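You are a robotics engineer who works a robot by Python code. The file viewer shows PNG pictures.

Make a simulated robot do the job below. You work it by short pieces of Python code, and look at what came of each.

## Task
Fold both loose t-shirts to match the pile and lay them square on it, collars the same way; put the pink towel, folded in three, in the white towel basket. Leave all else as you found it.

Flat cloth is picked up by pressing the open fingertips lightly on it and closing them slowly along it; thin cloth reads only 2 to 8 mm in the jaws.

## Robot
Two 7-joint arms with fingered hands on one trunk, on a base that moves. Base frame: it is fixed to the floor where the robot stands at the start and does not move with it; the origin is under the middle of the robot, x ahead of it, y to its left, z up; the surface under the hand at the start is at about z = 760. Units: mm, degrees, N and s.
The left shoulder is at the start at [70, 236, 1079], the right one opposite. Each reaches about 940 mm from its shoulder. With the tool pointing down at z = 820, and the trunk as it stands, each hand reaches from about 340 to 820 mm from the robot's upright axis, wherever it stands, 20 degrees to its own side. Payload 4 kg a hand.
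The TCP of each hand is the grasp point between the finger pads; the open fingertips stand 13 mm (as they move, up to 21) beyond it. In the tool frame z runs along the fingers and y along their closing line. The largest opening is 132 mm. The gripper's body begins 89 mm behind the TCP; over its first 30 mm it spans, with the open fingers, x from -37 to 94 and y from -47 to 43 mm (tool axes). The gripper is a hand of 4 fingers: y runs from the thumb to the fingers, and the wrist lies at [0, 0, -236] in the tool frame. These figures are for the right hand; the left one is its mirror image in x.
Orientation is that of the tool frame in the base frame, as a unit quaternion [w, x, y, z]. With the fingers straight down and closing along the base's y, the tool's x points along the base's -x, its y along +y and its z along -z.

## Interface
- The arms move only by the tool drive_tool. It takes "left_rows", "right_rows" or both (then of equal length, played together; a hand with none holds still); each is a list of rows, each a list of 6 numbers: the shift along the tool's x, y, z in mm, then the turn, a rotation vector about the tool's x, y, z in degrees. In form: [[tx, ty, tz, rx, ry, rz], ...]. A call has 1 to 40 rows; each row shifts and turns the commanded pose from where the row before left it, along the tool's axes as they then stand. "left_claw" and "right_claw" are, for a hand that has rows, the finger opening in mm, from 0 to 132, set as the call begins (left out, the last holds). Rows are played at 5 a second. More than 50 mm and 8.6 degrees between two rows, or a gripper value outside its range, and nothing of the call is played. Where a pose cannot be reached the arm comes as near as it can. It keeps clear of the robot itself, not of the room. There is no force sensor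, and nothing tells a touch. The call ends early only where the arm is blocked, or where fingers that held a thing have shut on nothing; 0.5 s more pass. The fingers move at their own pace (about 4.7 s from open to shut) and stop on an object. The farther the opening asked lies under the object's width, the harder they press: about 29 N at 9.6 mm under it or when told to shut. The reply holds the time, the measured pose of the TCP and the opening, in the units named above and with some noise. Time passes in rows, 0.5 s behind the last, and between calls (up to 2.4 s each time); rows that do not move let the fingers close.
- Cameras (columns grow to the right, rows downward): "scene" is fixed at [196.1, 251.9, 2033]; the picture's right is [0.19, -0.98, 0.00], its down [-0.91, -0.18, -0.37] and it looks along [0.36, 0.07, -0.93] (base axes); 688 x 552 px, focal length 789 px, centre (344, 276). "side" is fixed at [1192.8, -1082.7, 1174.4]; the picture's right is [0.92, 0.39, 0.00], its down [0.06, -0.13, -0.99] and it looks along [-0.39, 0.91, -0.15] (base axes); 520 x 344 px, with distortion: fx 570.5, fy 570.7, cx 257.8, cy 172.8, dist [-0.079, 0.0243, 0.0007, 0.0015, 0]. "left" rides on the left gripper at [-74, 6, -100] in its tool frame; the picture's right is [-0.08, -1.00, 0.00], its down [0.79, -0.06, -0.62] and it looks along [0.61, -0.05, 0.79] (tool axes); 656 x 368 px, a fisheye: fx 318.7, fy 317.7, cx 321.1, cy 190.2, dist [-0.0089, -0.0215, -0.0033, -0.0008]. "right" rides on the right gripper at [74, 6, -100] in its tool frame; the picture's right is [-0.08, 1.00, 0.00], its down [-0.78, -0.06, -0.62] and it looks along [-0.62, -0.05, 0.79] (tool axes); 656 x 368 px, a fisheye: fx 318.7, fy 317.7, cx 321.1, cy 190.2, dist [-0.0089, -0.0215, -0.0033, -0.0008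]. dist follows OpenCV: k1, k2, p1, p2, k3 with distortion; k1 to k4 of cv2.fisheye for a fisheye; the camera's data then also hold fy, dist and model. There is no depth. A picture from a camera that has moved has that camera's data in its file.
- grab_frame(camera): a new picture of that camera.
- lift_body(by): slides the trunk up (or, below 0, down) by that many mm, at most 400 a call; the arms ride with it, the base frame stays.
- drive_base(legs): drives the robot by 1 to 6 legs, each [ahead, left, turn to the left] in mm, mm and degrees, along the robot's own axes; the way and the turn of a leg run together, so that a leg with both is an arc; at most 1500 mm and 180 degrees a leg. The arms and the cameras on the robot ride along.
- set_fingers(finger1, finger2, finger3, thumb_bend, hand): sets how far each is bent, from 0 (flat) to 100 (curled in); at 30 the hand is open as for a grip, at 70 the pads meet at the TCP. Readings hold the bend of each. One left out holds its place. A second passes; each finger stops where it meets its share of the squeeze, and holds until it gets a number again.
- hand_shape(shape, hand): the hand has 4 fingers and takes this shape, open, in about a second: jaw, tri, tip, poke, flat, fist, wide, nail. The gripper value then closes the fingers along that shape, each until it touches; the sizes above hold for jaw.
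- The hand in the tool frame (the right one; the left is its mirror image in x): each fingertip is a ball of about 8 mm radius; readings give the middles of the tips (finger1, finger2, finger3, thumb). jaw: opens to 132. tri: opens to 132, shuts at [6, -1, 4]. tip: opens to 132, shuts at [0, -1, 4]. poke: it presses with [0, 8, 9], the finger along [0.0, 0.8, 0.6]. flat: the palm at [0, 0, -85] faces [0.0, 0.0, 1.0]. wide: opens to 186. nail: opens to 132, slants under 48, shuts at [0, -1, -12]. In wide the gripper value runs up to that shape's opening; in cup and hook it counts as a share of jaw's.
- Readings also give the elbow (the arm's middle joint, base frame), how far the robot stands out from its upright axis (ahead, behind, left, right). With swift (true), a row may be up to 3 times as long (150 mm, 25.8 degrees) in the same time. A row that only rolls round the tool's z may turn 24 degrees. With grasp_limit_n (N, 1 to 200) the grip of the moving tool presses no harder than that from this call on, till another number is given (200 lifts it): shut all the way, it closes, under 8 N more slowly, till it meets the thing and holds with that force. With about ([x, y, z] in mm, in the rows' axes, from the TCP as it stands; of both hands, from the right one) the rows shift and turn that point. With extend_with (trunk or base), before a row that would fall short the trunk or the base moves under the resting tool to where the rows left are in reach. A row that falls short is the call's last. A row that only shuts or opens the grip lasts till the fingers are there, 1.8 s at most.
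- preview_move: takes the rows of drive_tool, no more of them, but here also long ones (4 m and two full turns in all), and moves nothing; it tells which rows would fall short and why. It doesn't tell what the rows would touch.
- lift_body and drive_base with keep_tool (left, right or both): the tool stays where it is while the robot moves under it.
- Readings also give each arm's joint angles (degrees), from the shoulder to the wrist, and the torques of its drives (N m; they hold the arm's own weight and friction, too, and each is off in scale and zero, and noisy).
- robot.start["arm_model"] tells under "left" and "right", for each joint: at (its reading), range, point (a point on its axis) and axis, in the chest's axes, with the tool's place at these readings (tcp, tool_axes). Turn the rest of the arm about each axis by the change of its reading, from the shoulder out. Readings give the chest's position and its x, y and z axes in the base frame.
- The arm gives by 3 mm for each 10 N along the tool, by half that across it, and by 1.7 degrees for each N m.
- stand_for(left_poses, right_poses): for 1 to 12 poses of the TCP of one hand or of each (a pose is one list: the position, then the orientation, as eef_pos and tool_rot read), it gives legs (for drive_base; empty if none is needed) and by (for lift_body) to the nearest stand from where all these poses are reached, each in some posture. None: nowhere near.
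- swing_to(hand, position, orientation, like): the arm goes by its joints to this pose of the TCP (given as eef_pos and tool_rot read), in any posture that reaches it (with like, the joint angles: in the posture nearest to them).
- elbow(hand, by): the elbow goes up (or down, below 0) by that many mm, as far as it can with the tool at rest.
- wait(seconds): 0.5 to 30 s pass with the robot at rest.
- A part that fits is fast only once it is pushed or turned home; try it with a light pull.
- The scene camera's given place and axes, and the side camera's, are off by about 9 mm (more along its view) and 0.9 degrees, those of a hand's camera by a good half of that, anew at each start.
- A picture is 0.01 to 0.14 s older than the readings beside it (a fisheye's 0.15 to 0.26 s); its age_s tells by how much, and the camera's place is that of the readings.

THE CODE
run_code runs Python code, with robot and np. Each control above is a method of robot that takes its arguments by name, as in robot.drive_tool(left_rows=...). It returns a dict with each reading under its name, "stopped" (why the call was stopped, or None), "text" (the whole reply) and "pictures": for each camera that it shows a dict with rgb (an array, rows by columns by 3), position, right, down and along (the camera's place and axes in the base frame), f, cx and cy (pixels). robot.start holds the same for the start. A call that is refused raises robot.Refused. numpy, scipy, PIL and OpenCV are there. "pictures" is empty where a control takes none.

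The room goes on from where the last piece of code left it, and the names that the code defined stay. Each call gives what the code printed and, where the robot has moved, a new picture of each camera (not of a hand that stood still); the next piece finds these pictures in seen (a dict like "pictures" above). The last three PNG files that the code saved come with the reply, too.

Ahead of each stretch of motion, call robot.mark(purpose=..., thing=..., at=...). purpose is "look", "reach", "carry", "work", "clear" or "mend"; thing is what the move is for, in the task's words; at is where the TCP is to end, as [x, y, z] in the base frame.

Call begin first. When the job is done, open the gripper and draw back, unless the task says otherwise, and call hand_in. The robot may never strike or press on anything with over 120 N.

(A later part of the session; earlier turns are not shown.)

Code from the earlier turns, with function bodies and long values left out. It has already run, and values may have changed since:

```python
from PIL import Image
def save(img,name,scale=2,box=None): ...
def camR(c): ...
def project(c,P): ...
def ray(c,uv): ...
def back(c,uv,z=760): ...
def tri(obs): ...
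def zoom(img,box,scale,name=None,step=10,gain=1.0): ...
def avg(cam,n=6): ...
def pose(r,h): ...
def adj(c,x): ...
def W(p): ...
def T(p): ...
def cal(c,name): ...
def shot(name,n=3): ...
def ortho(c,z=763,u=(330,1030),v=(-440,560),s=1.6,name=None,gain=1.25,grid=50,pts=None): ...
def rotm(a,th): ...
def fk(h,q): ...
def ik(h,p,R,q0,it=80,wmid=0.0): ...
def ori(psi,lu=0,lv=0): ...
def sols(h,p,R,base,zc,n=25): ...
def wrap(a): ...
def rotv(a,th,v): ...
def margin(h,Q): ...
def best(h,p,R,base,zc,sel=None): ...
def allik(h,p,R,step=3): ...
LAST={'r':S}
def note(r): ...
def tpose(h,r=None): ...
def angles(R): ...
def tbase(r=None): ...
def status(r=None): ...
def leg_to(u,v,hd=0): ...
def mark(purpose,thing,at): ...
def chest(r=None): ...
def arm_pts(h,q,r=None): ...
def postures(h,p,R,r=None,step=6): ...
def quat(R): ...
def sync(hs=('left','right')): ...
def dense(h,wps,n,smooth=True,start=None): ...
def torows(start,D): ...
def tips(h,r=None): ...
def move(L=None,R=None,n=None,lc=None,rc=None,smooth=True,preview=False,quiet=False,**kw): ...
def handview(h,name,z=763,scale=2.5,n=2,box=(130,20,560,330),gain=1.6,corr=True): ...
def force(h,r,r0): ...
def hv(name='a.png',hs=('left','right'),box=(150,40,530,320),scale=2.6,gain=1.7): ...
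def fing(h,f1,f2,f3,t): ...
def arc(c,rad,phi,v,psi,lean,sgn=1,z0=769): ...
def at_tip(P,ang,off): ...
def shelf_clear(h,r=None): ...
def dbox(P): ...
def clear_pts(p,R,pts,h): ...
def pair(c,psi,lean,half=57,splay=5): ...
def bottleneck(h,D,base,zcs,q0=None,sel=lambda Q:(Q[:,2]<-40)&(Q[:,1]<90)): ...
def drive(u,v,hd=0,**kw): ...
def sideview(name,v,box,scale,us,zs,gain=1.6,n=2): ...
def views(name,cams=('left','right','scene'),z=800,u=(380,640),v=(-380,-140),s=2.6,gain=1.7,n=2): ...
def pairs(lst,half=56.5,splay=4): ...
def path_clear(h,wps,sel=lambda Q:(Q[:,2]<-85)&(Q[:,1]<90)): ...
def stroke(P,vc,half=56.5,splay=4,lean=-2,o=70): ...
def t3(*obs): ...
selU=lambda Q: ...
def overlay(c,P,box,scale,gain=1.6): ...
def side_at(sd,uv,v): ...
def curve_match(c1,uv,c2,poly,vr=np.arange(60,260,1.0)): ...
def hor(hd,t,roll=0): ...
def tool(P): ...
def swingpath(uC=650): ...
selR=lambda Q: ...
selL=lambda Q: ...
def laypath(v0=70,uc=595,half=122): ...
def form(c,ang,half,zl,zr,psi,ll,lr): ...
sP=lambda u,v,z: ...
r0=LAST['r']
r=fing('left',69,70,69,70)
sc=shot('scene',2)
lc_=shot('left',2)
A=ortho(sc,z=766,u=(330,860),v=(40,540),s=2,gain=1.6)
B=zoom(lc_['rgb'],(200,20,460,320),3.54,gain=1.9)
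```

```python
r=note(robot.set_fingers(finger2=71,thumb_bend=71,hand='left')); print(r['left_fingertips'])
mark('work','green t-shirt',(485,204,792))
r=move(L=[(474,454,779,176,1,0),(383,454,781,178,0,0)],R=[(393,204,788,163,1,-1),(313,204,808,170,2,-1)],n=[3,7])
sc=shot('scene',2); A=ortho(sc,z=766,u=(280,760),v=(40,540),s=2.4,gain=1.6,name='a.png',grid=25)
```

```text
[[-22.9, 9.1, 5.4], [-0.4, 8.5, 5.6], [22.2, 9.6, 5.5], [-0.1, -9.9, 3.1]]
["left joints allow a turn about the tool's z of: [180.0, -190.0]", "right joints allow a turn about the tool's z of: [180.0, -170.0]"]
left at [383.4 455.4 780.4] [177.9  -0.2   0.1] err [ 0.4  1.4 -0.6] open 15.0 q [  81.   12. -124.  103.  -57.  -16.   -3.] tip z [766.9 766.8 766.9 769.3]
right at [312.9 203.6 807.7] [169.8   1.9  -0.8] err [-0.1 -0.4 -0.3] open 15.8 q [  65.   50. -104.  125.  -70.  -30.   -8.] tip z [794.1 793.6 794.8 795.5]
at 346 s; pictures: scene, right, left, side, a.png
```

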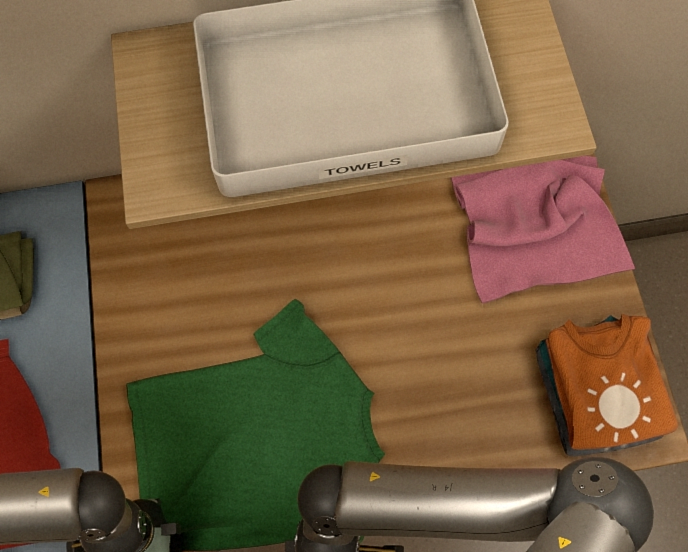

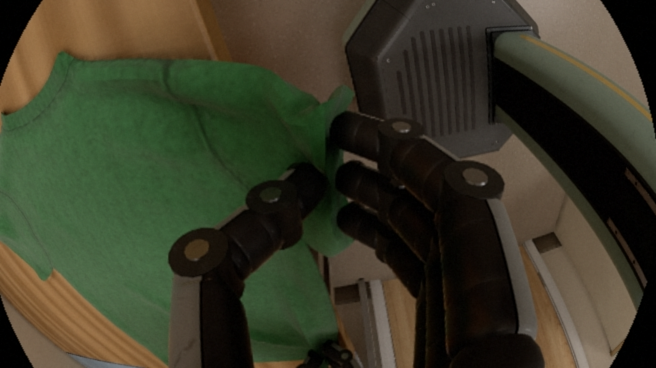

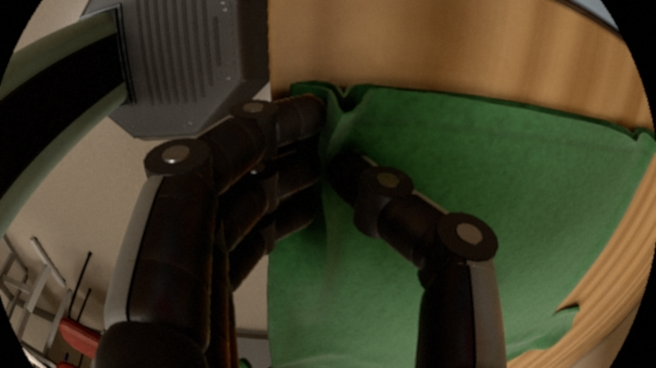

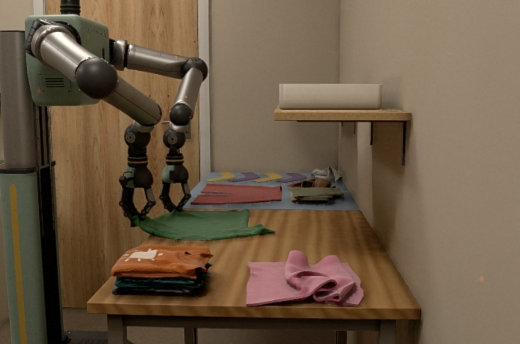

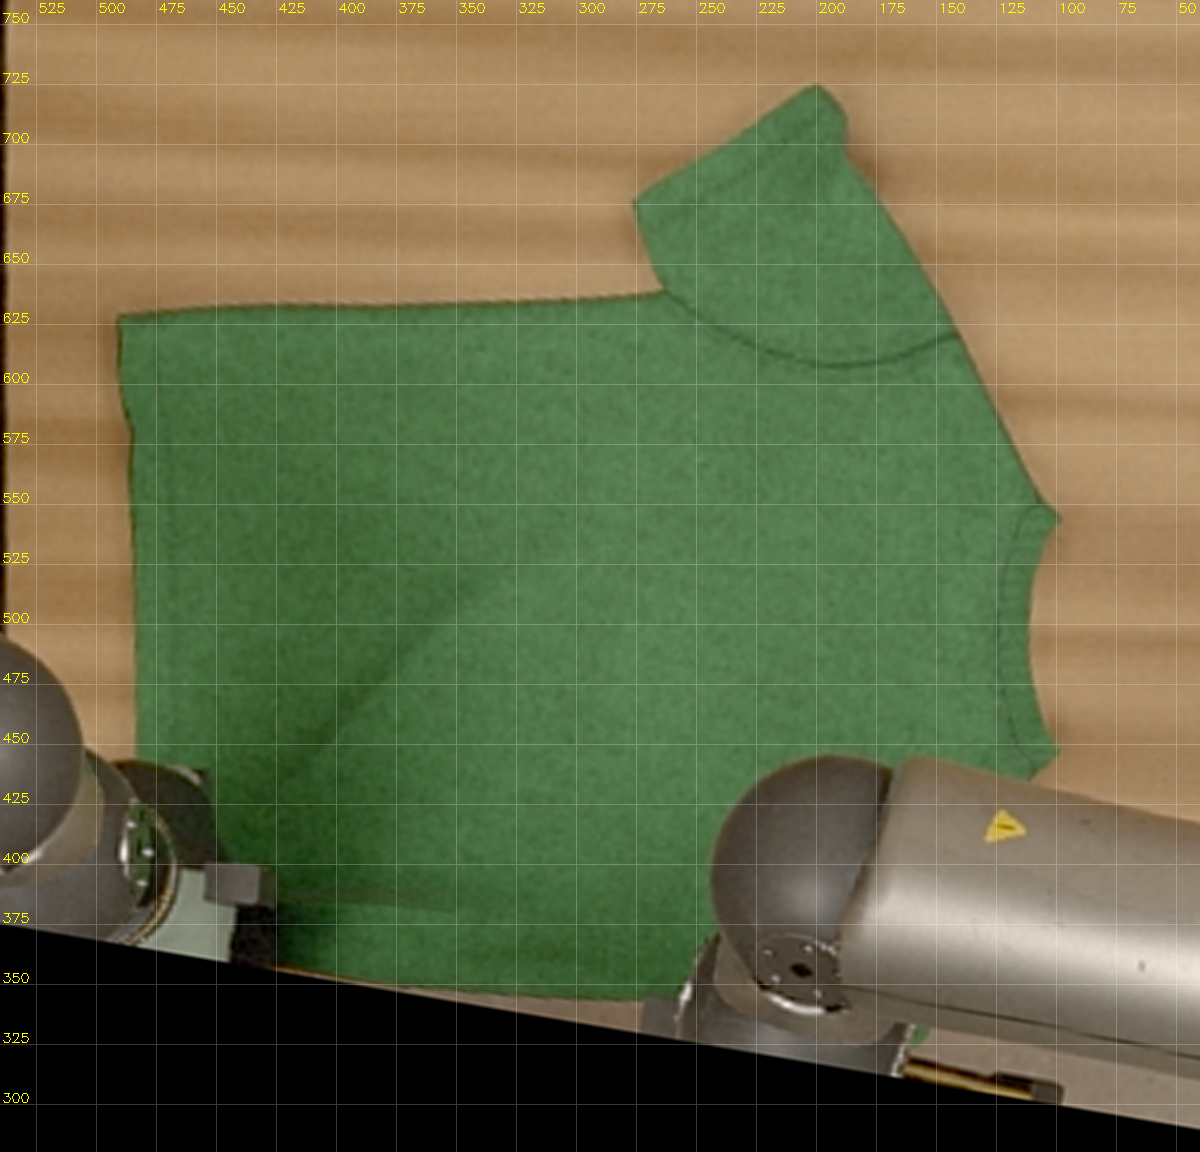

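```python
Rw=[(360,205,852,174,9,-1),(417,206,861,177,19,-1),(467,207,839,179,28,-1),(497,208,793,180,33,-1)]
Lw=[(389,454,787,179,8,0),(400,454,793,180,18,0),(411,454,794,180,27,0),(419,454,791,180,33,0)]
r=move(L=Lw,R=Rw,n=[4,4,4,5])
sc=shot('scene',2); A=ortho(sc,z=772,u=(330,760),v=(40,540),s=2.4,gain=1.6,name='a.png',grid=25)
hv('b.png')
```

```text
["left joints allow a turn about the tool's z of: [160.0, -210.0]", "right joints allow a turn about the tool's z of: [240.0, -120.0]"]
left at [419.6 455.4 790.6] [180.   32.8   0.2] err [ 0.6  1.4 -0.4] open 15.0 q [  78.   -1. -126.   60.  -68.   36.  -29.] tip z [782.9 783.1 783.2 774.6]
right at [498.4 207.1 793.4] [-179.8   32.6   -0.9] err [ 1.4 -0.9  0.4] open 15.6 q [  78.    4. -140.   38.  -74.   50.  -57.] tip z [785.  785.4 786.7 776.2]
at 350 s; pictures: scene, right, left, side, a.png, b.png
```

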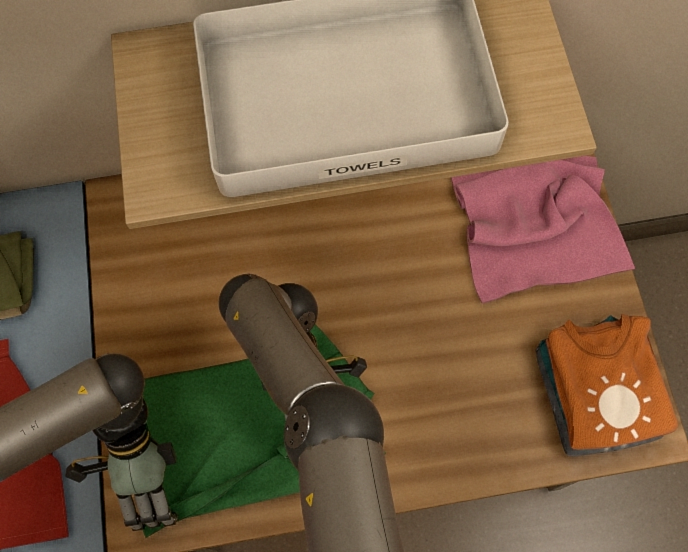

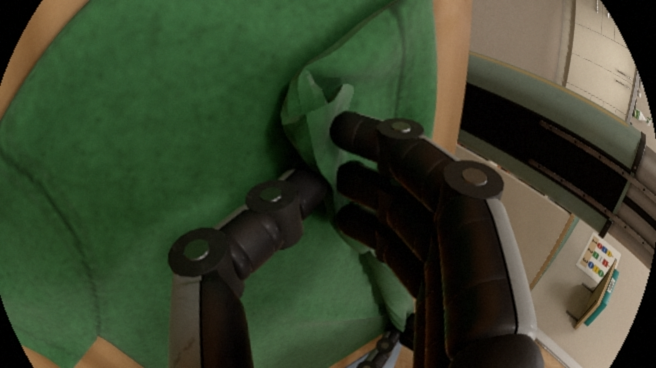

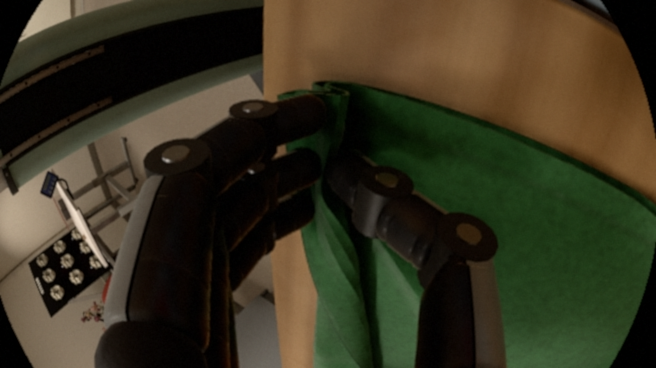

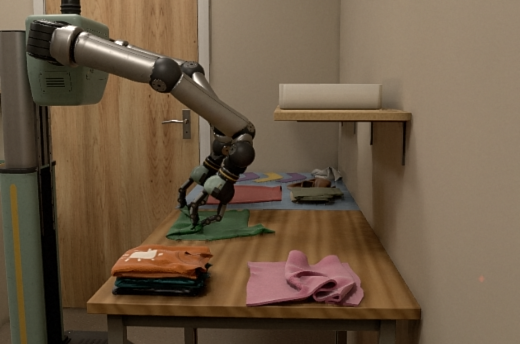

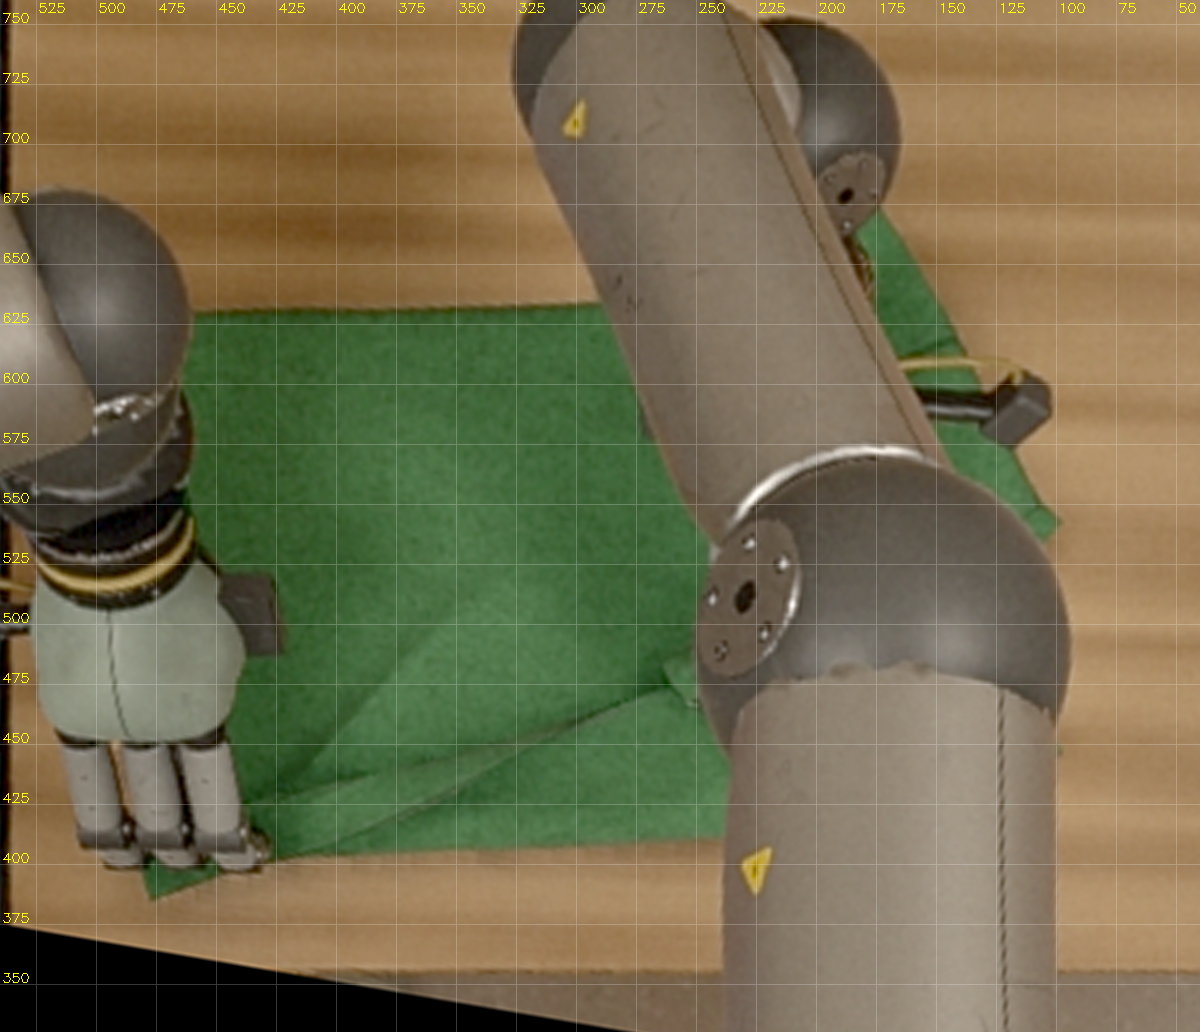

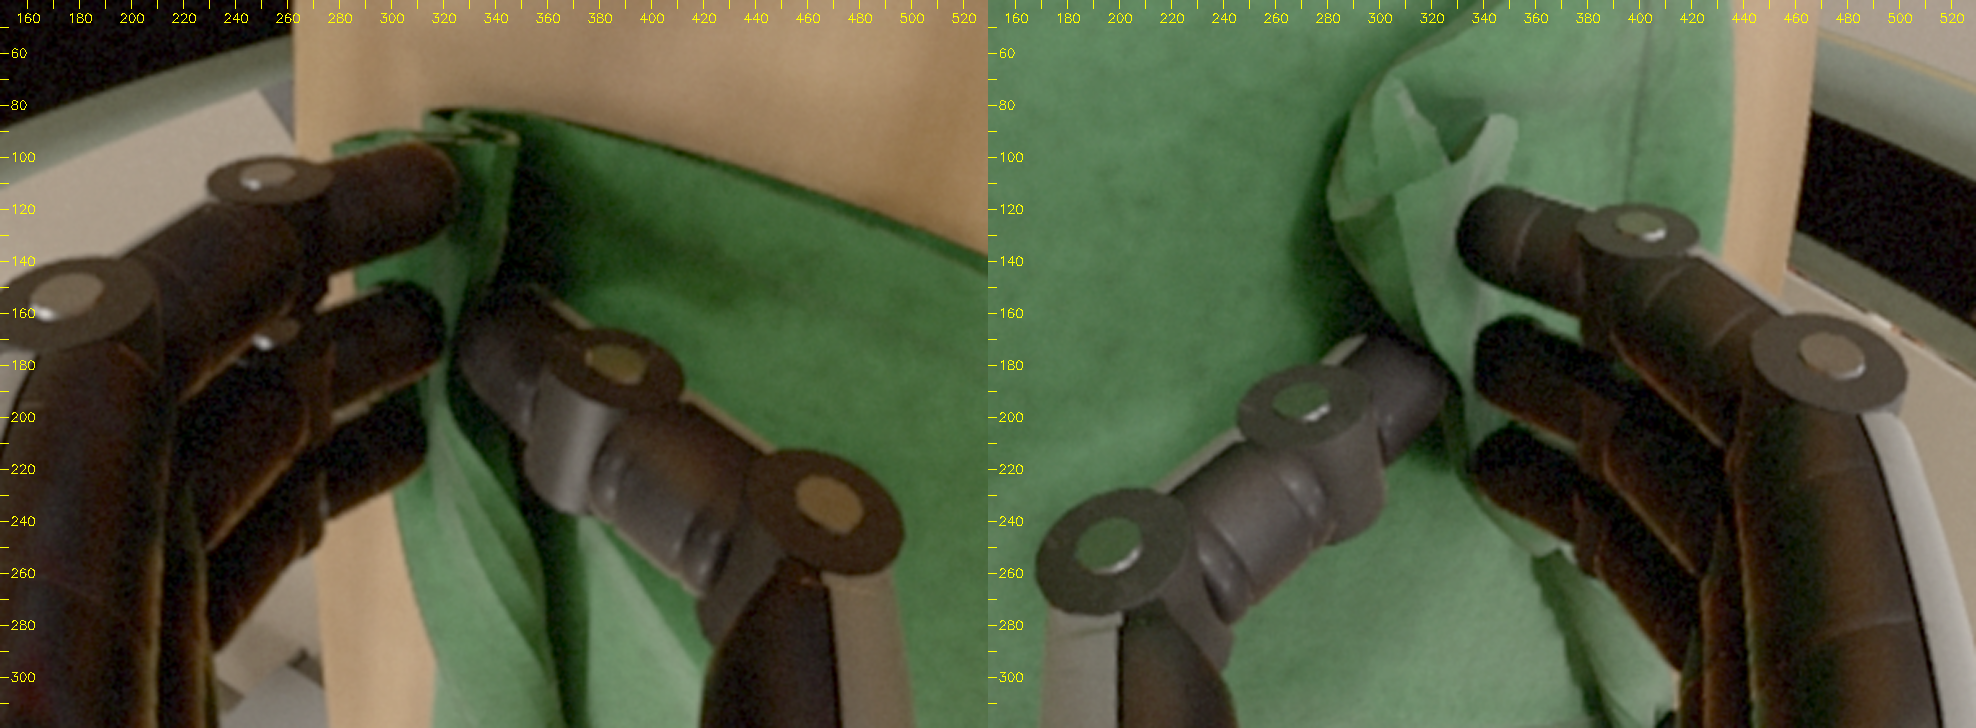

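```python
aS=(180,-8,0); oS=(0,43,5)
fP=lambda u,v,z: at_tip((u,v,z),aS,oS)
Lw=[(420,454,794,180,30,0),(418,455,812,180,12,0),fP(366,456,798),fP(371,456,779)]
Rw=[(498,208,796,180,30,-1),(497,211,818,180,12,0),fP(448,215,808),fP(453,215,786)]
r=move(L=Lw,R=Rw,n=[3,4,4,3],lc=70,rc=70)
hv('b.png')
```

```text
["left joints allow a turn about the tool's z of: [180.0, -180.0]", "right joints allow a turn about the tool's z of: [210.0, -150.0]"]
left at [412.9 457.7 789.3] [179.9  -8.    0. ] err [ 0.1  1.7 -0.6] open 70.1 q [  82.   12. -124.  105.  -57.  -24.    0.] tip z [770.4 769.8 770.4 783.8]
right at [495.4 215.4 797.4] [179.9  -7.9   0.1] err [0.5 0.4 0.5] open 69.7 q [  83.   36. -120.  101.  -53.  -19.  -28.] tip z [778.4 777.8 778.5 791.7]
at 354 s; pictures: scene, right, left, side, b.png
```

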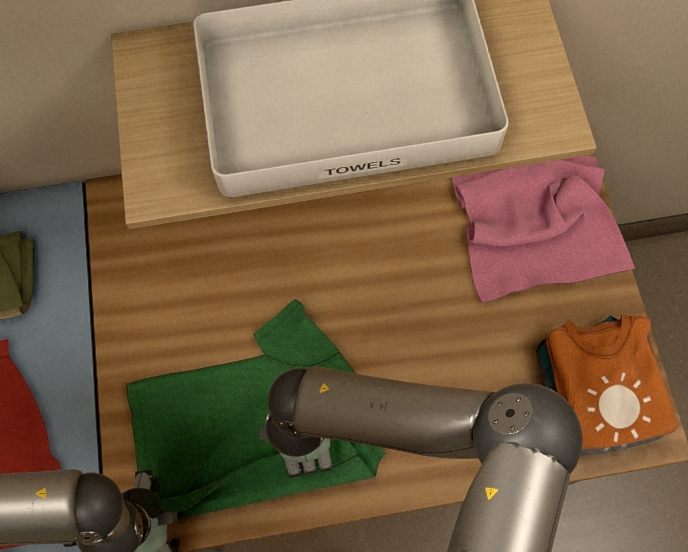

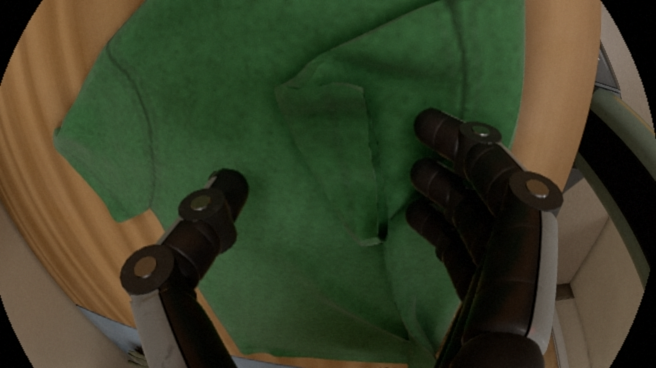

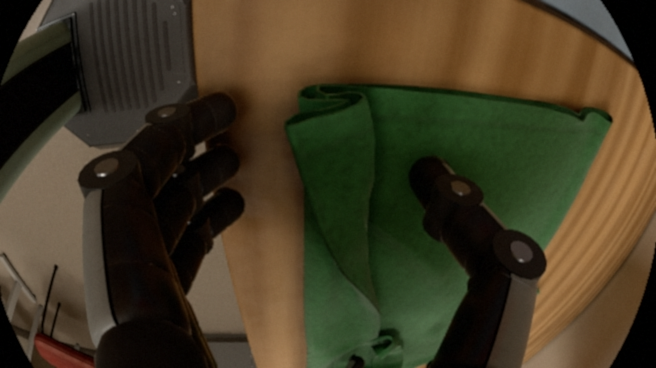

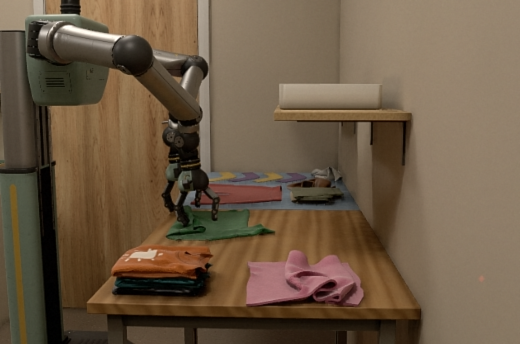

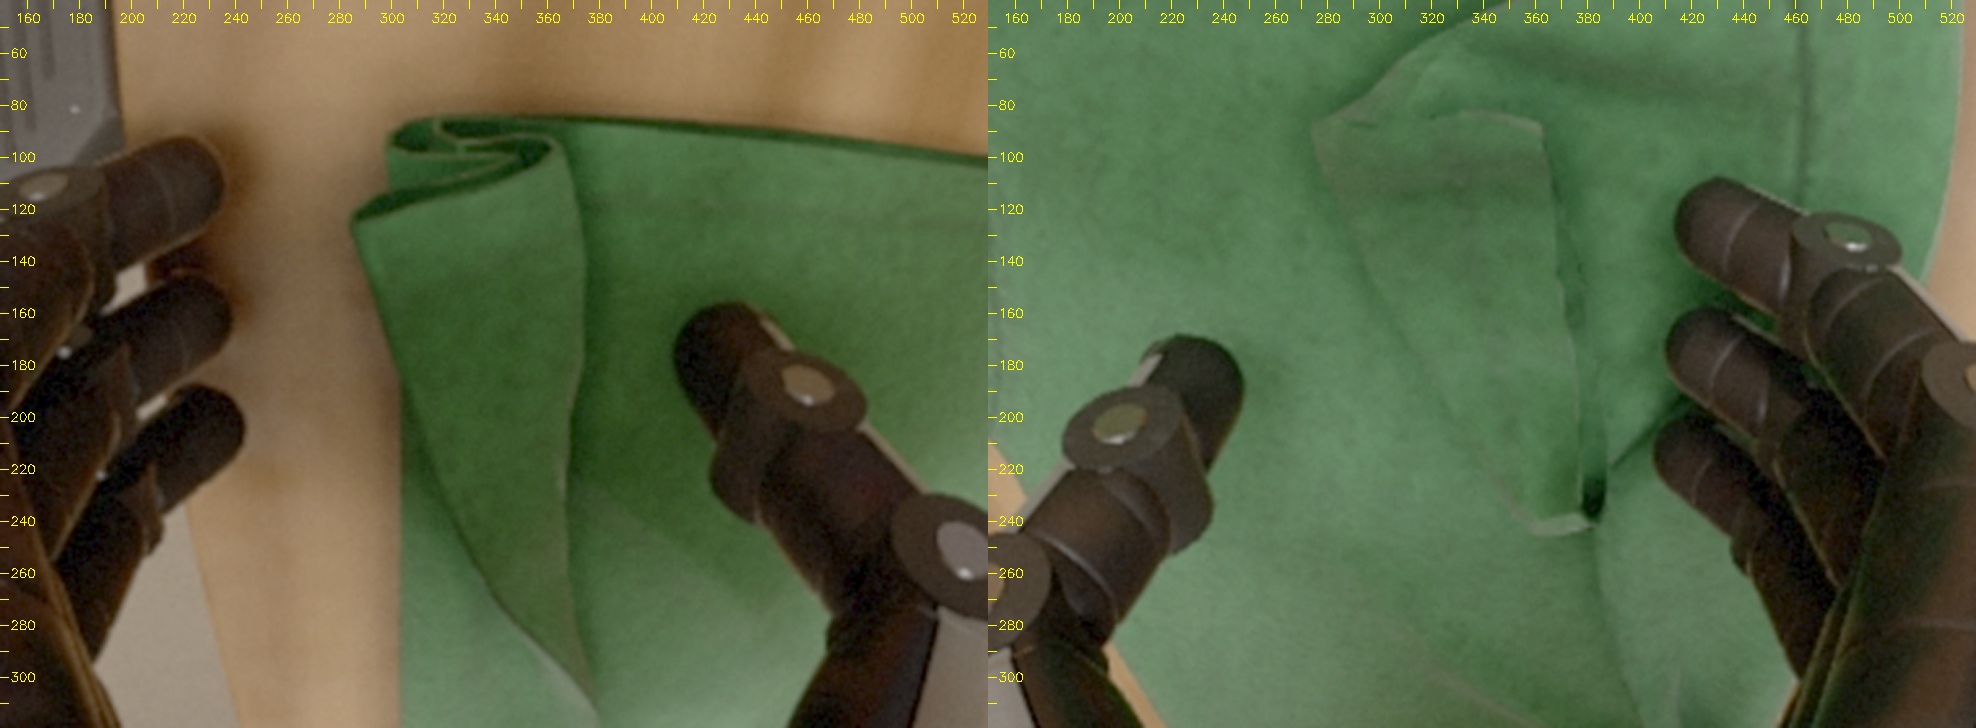

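```python
Lw=[fP(388,456,788),fP(412,456,787),fP(438,456,779),fP(476,456,776)]
Rw=[fP(460,213,780),fP(490,211,779.5),fP(525,208,778.5),fP(572,205,777)]
mark('work','green t-shirt',Rw[-1][:3])
r=move(L=Lw,R=Rw,n=[2,3,3,4])
hv('b.png')
```

```text
["left joints allow a turn about the tool's z of: [170.0, -210.0]", "right joints allow a turn about the tool's z of: [360.0, -140.0]"]
left at [517.9 457.2 787.3] [179.9  -7.8  -0. ] err [-0.   1.2  0.4] open 70.1 q [  84.   10. -124.   86.  -53.  -12.  -14.] tip z [768.6 767.9 768.5 781.7]
right at [614.  205.2 788.3] [-180.    -8.     0.1] err [0.1 0.2 0.4] open 69.7 q [  82.   26. -120.   73.  -51.   -4.  -40.] tip z [769.2 768.6 769.2 782.7]
at 357 s; pictures: scene, right, left, side, b.png
```

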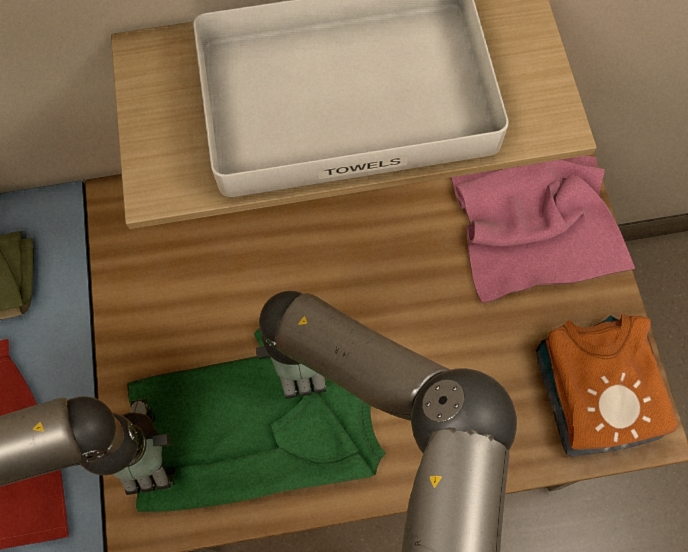

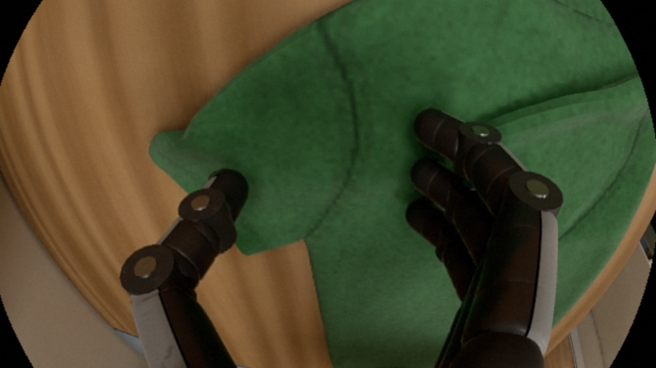

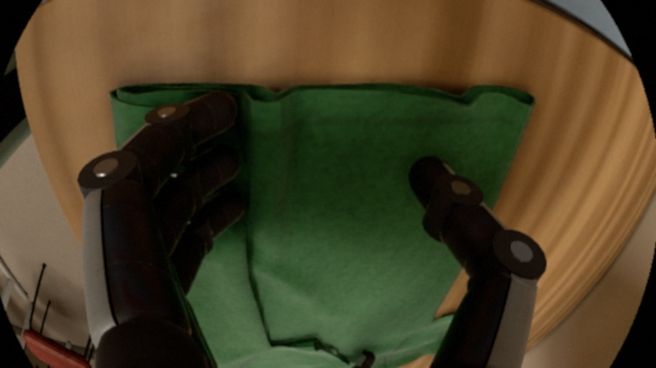

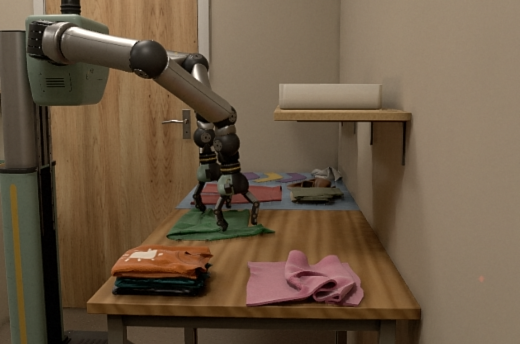

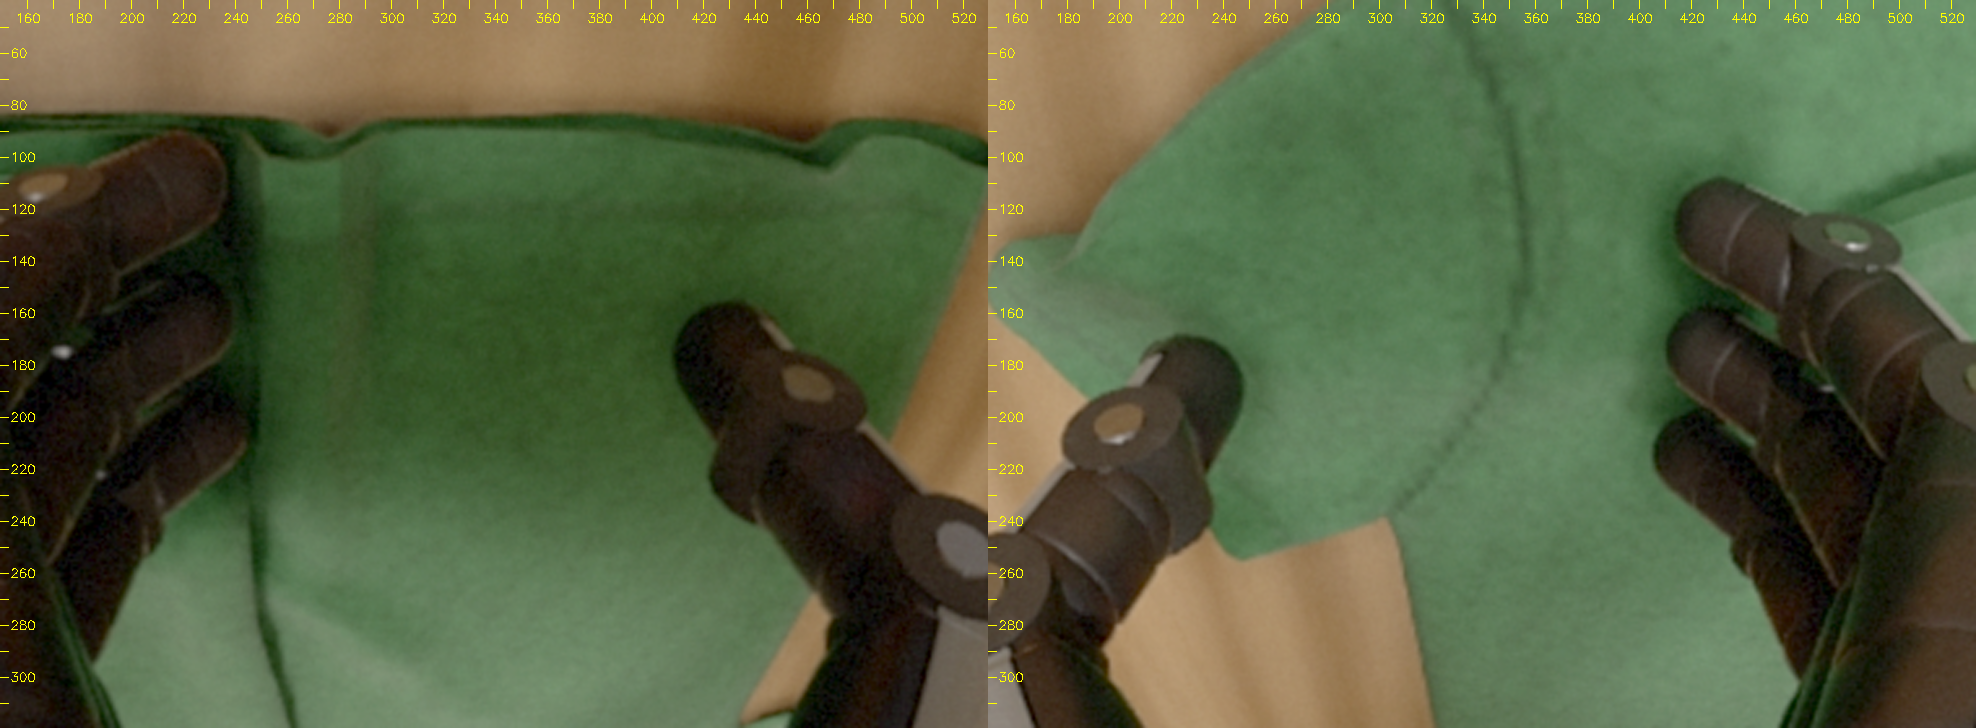

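```python
mark('reach','green t-shirt',(678,215,773))
r=move(L=[(530,457,812,180,-6,0),(598,456,832,180,0,0)],R=[(622,207,812,183,-6,0),(668,214,832,196,-3,-1)],n=[3,5],lc=27,rc=30)
sc=shot('scene',2); lc_=shot('left',2); rc_=shot('right',2)
A=ortho(sc,z=768,u=(340,760),v=(60,540),s=2.6,gain=1.6,name='a.png',grid=25)
B=ortho(lc_,z=766,u=(380,680),v=(300,520),s=3.4,gain=1.8,grid=20); C=ortho(rc_,z=766,u=(460,760),v=(100,340),s=3.4,gain=1.8,grid=20)
Image.fromarray(np.hstack([B,C])).save('b.png')
```

```text
["left joints allow a turn about the tool's z of: [160.0, -220.0]", "right joints allow a turn about the tool's z of: [270.0, -120.0]"]
left at [598.5 457.3 831.9] [-179.9   -0.1   -0.2] err [ 0.5  1.3 -0.1] open 27.0 q [  86.    3. -122.   62.  -59.   11.  -27.] tip z [818.8 818.5 819.1 820. ]
right at [668.4 213.3 831.7] [-163.9   -3.1   -1. ] err [ 0.4 -0.7 -0.3] open 29.8 q [  86.   16. -124.   54.  -55.   14.  -61.] tip z [817.7 818.1 817.5 820.4]
at 360 s; pictures: scene, right, left, side, a.png, b.png
```

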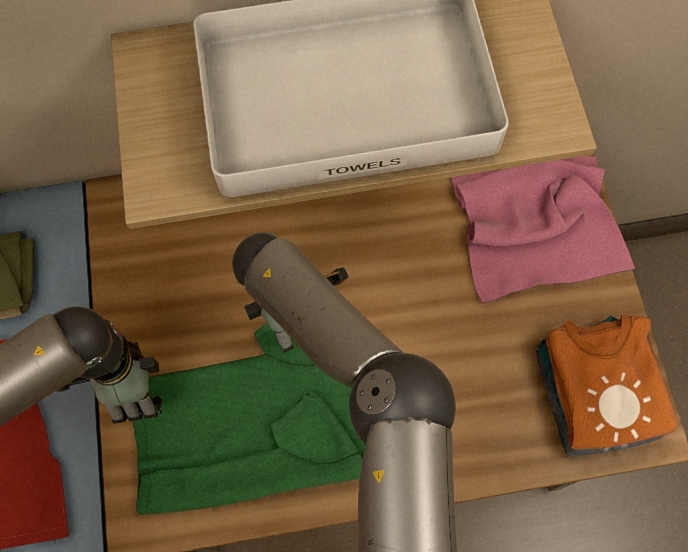

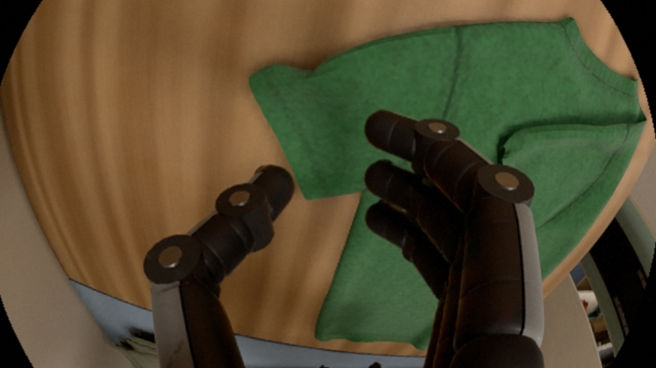

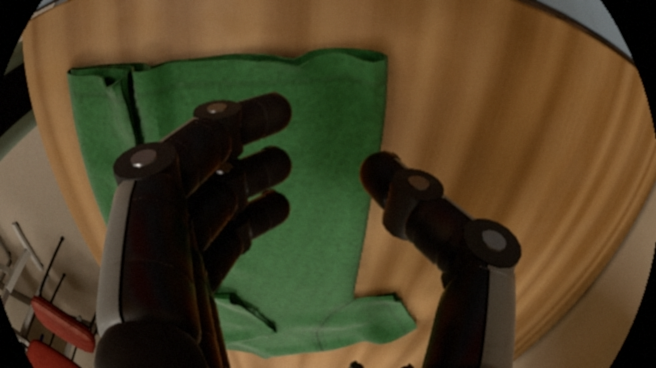

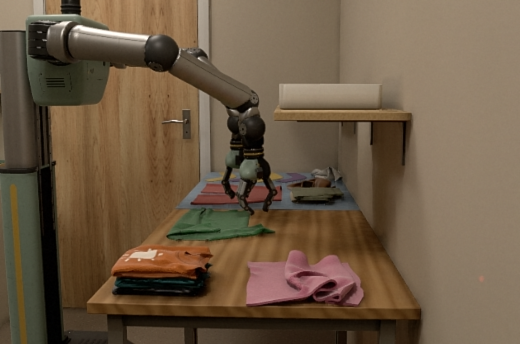

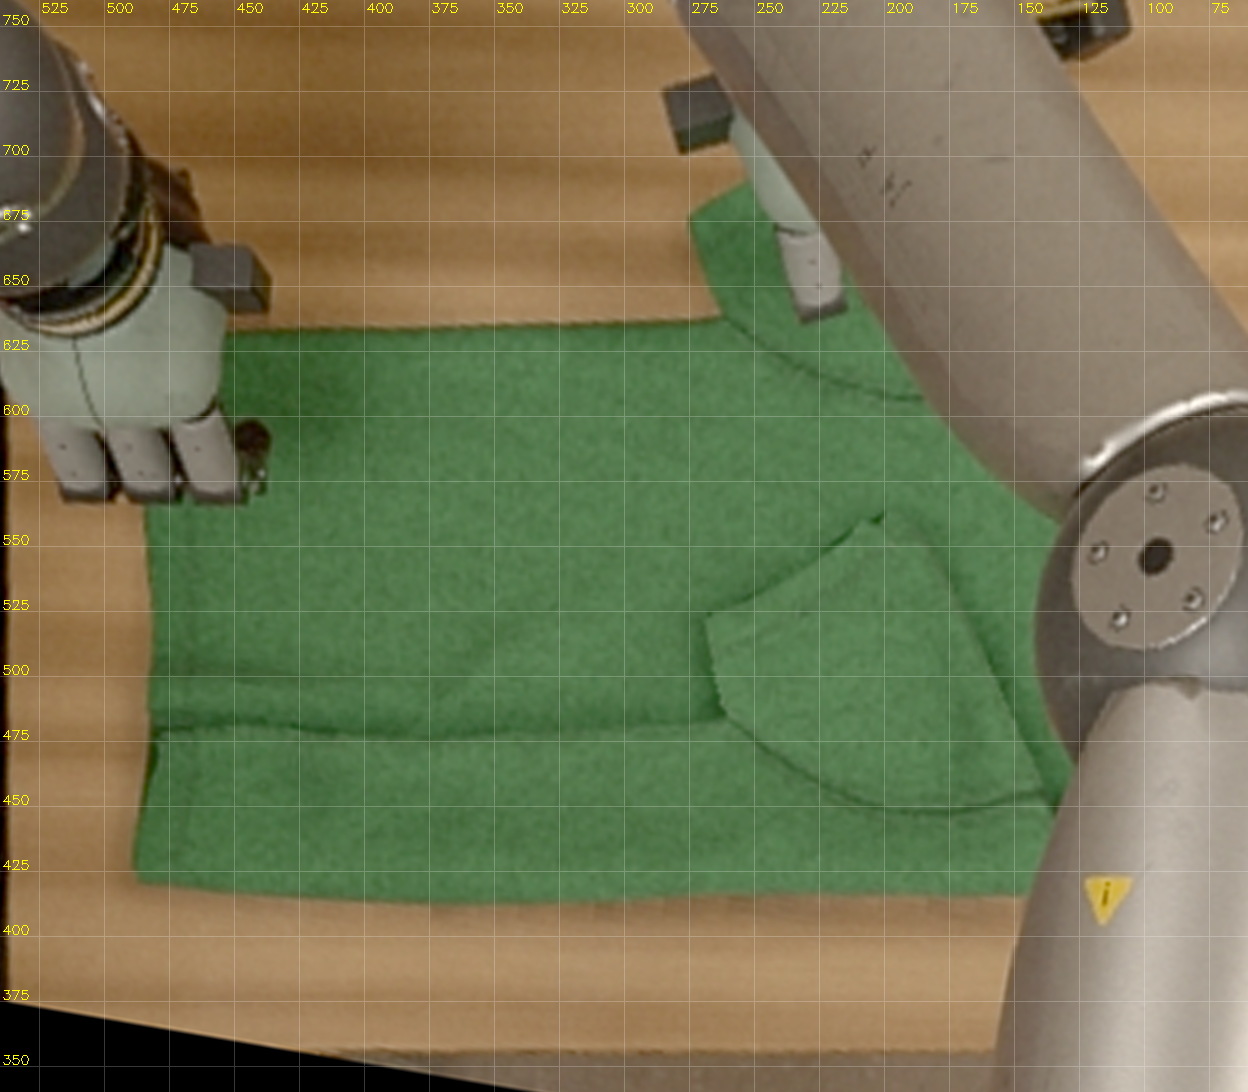

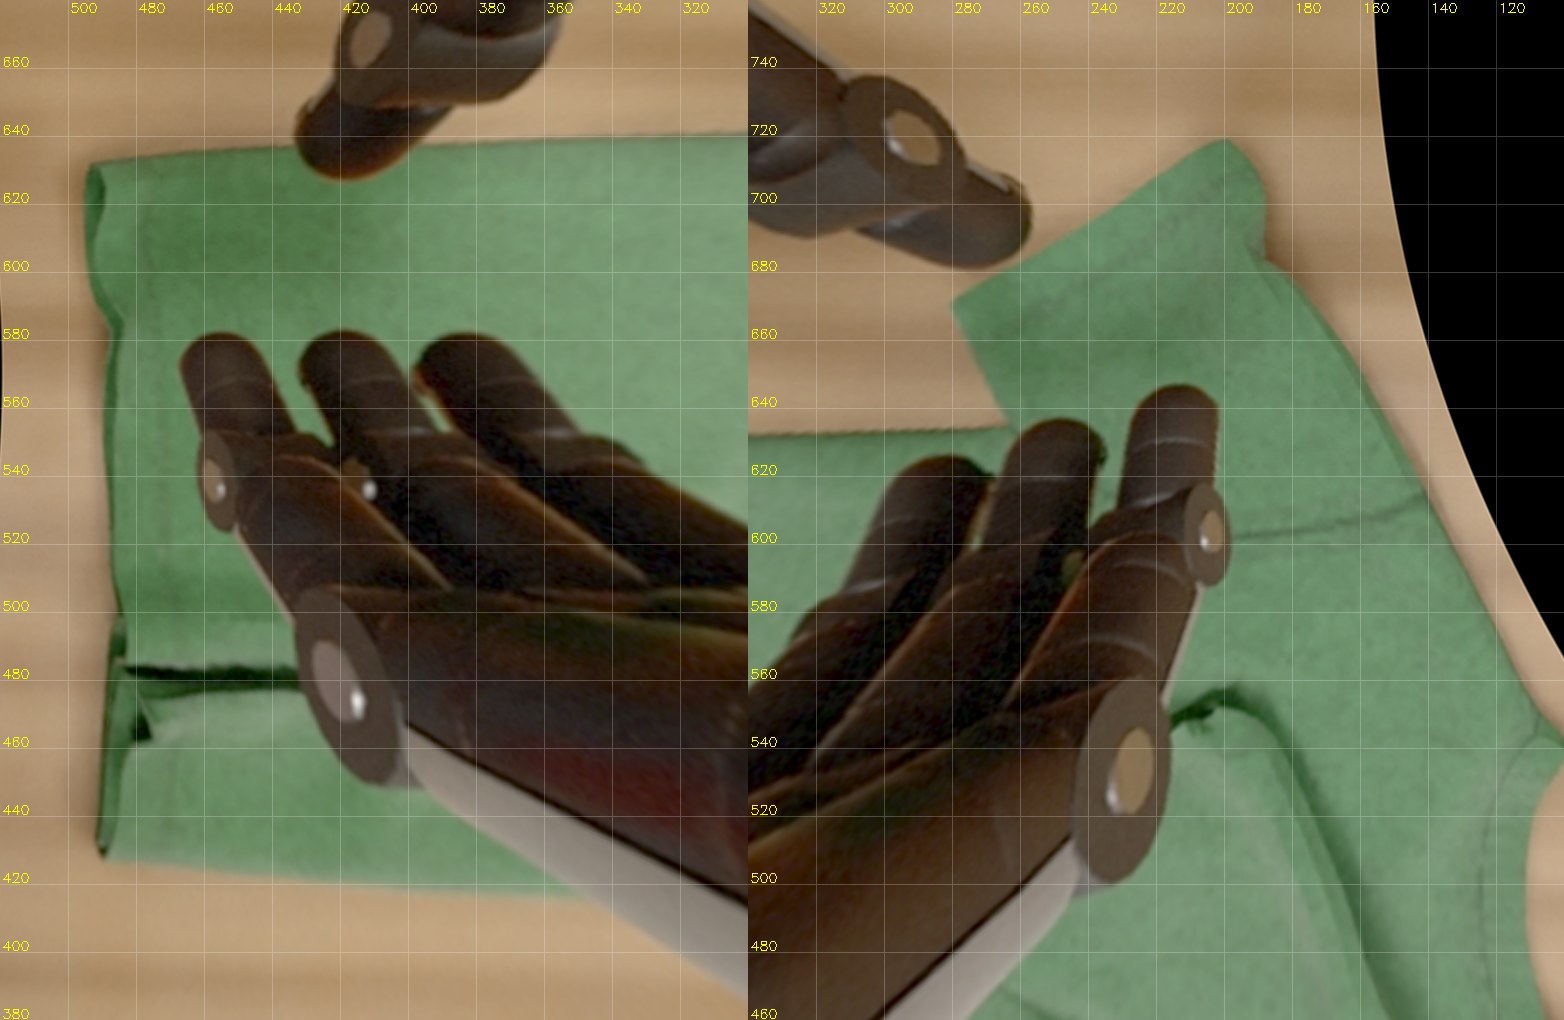

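```python
r0=LAST['r']
Lw=[(607,457,795,180,2,0),(608,457,772.5,180,2.5,0)]; Rw=[(677,210,795,199,1.5,0.5),(678,209,772.5,200,2.3,0.9)]
print(path_clear('right',Rw,selU))
r=move(L=Lw,R=Rw,n=[3,4])
print(force('left',r,r0),force('right',r,r0))
hv('b.png',box=(200,40,460,280),scale=3.2)
```

```text
[30.0, None]
["left joints allow a turn about the tool's z of: [150.0, -350.0]", "right joints allow a turn about the tool's z of: [360.0, -20.0]"]
left at [610.5 457.5 775.7] [-179.9    2.2    0. ] err [2.5 0.5 3.2] open 27.0 q [  78.   -5. -128.   41.  -57.   20.  -34.] tip z [763.4 763.1 763.9 764.2]
right at [680.9 209.5 775.8] [-159.8    1.7    0.7] err [2.9 0.5 3.3] open 30.0 q [  57.    4.  -18.   17.  -46.  -67. -150.] tip z [763.9 763.4 763.6 764.9]
[-0.6 -0.6  9.1] [-16.7   0.   19.6]
at 365 s; pictures: scene, right, left, side, b.png
```

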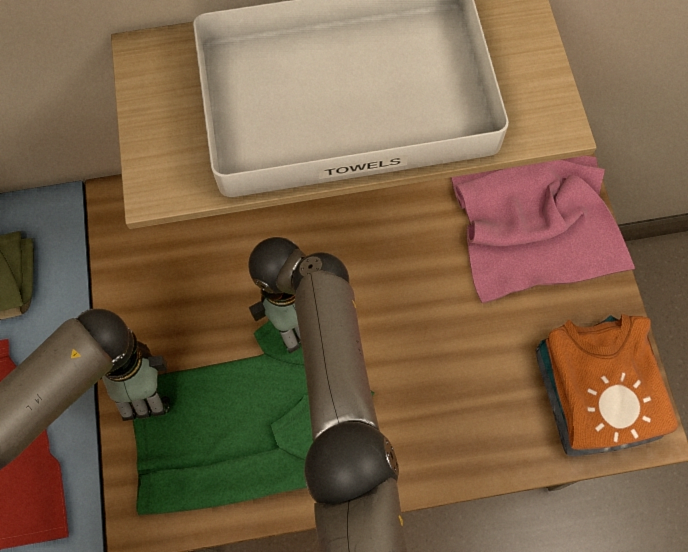

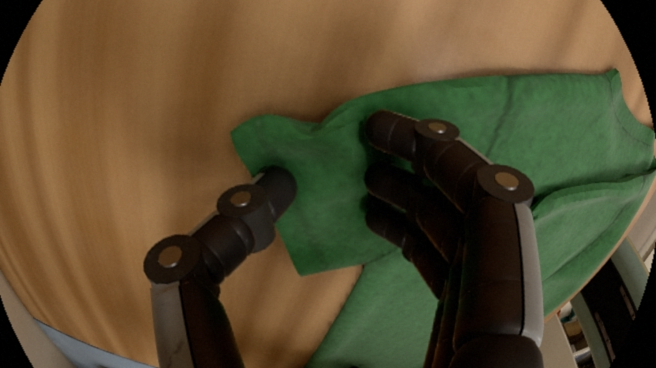

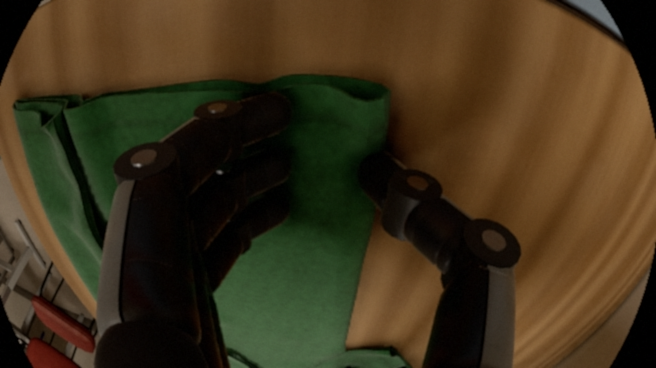

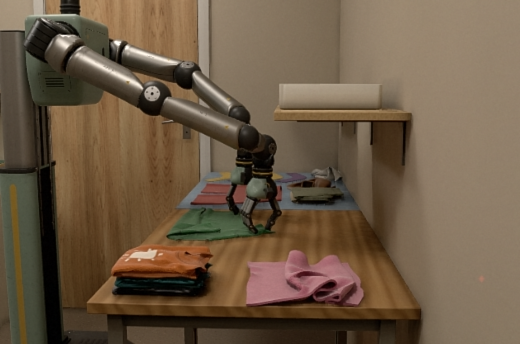

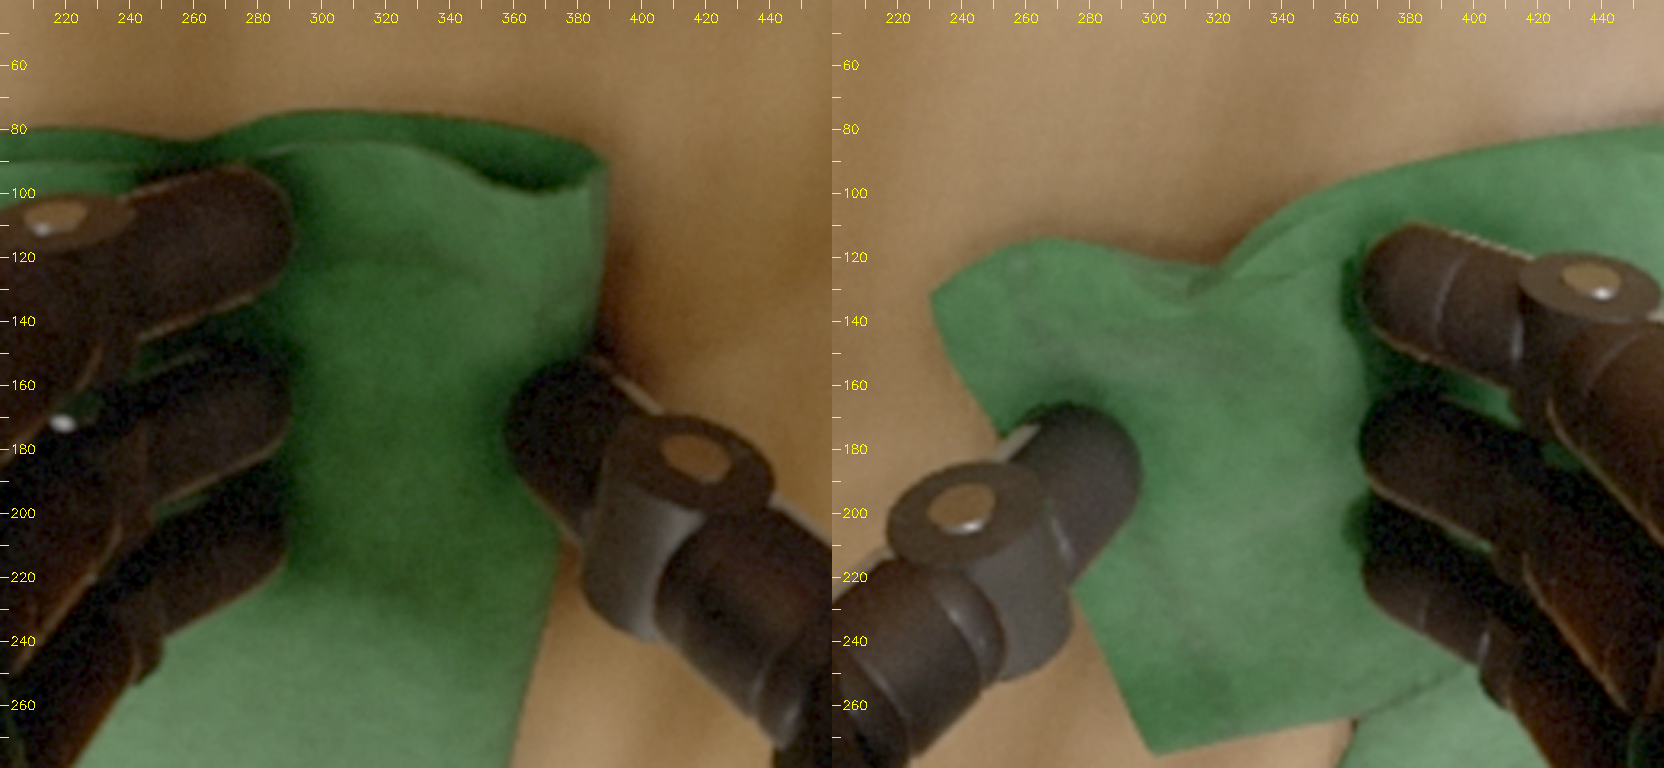

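```python
r=fing('left',69,71,69,71); r=fing('right',69,71,69,71)
hv('b.png',box=(200,40,460,280),scale=3.2)
sc=shot('scene',2); A=ortho(sc,z=768,u=(340,760),v=(60,540),s=2.4,gain=1.6,name='a.png',grid=25)
```

```text
left open 15.4 [69.0, 69.0, 69.0, 70.0] [[-22.8, 11.2, 4.6], [-0.2, 9.5, 5.2], [22.3, 10.2, 6.0], [-0.4, -9.1, 3.1]]
right open 15.4 [68.0, 69.0, 69.0, 69.0] [[23.1, 10.9, 4.5], [0.4, 10.4, 4.8], [-23.3, 9.8, 4.3], [0.5, -8.7, 3.2]]
at 367 s; pictures: scene, right, left, side, b.png, a.png
```

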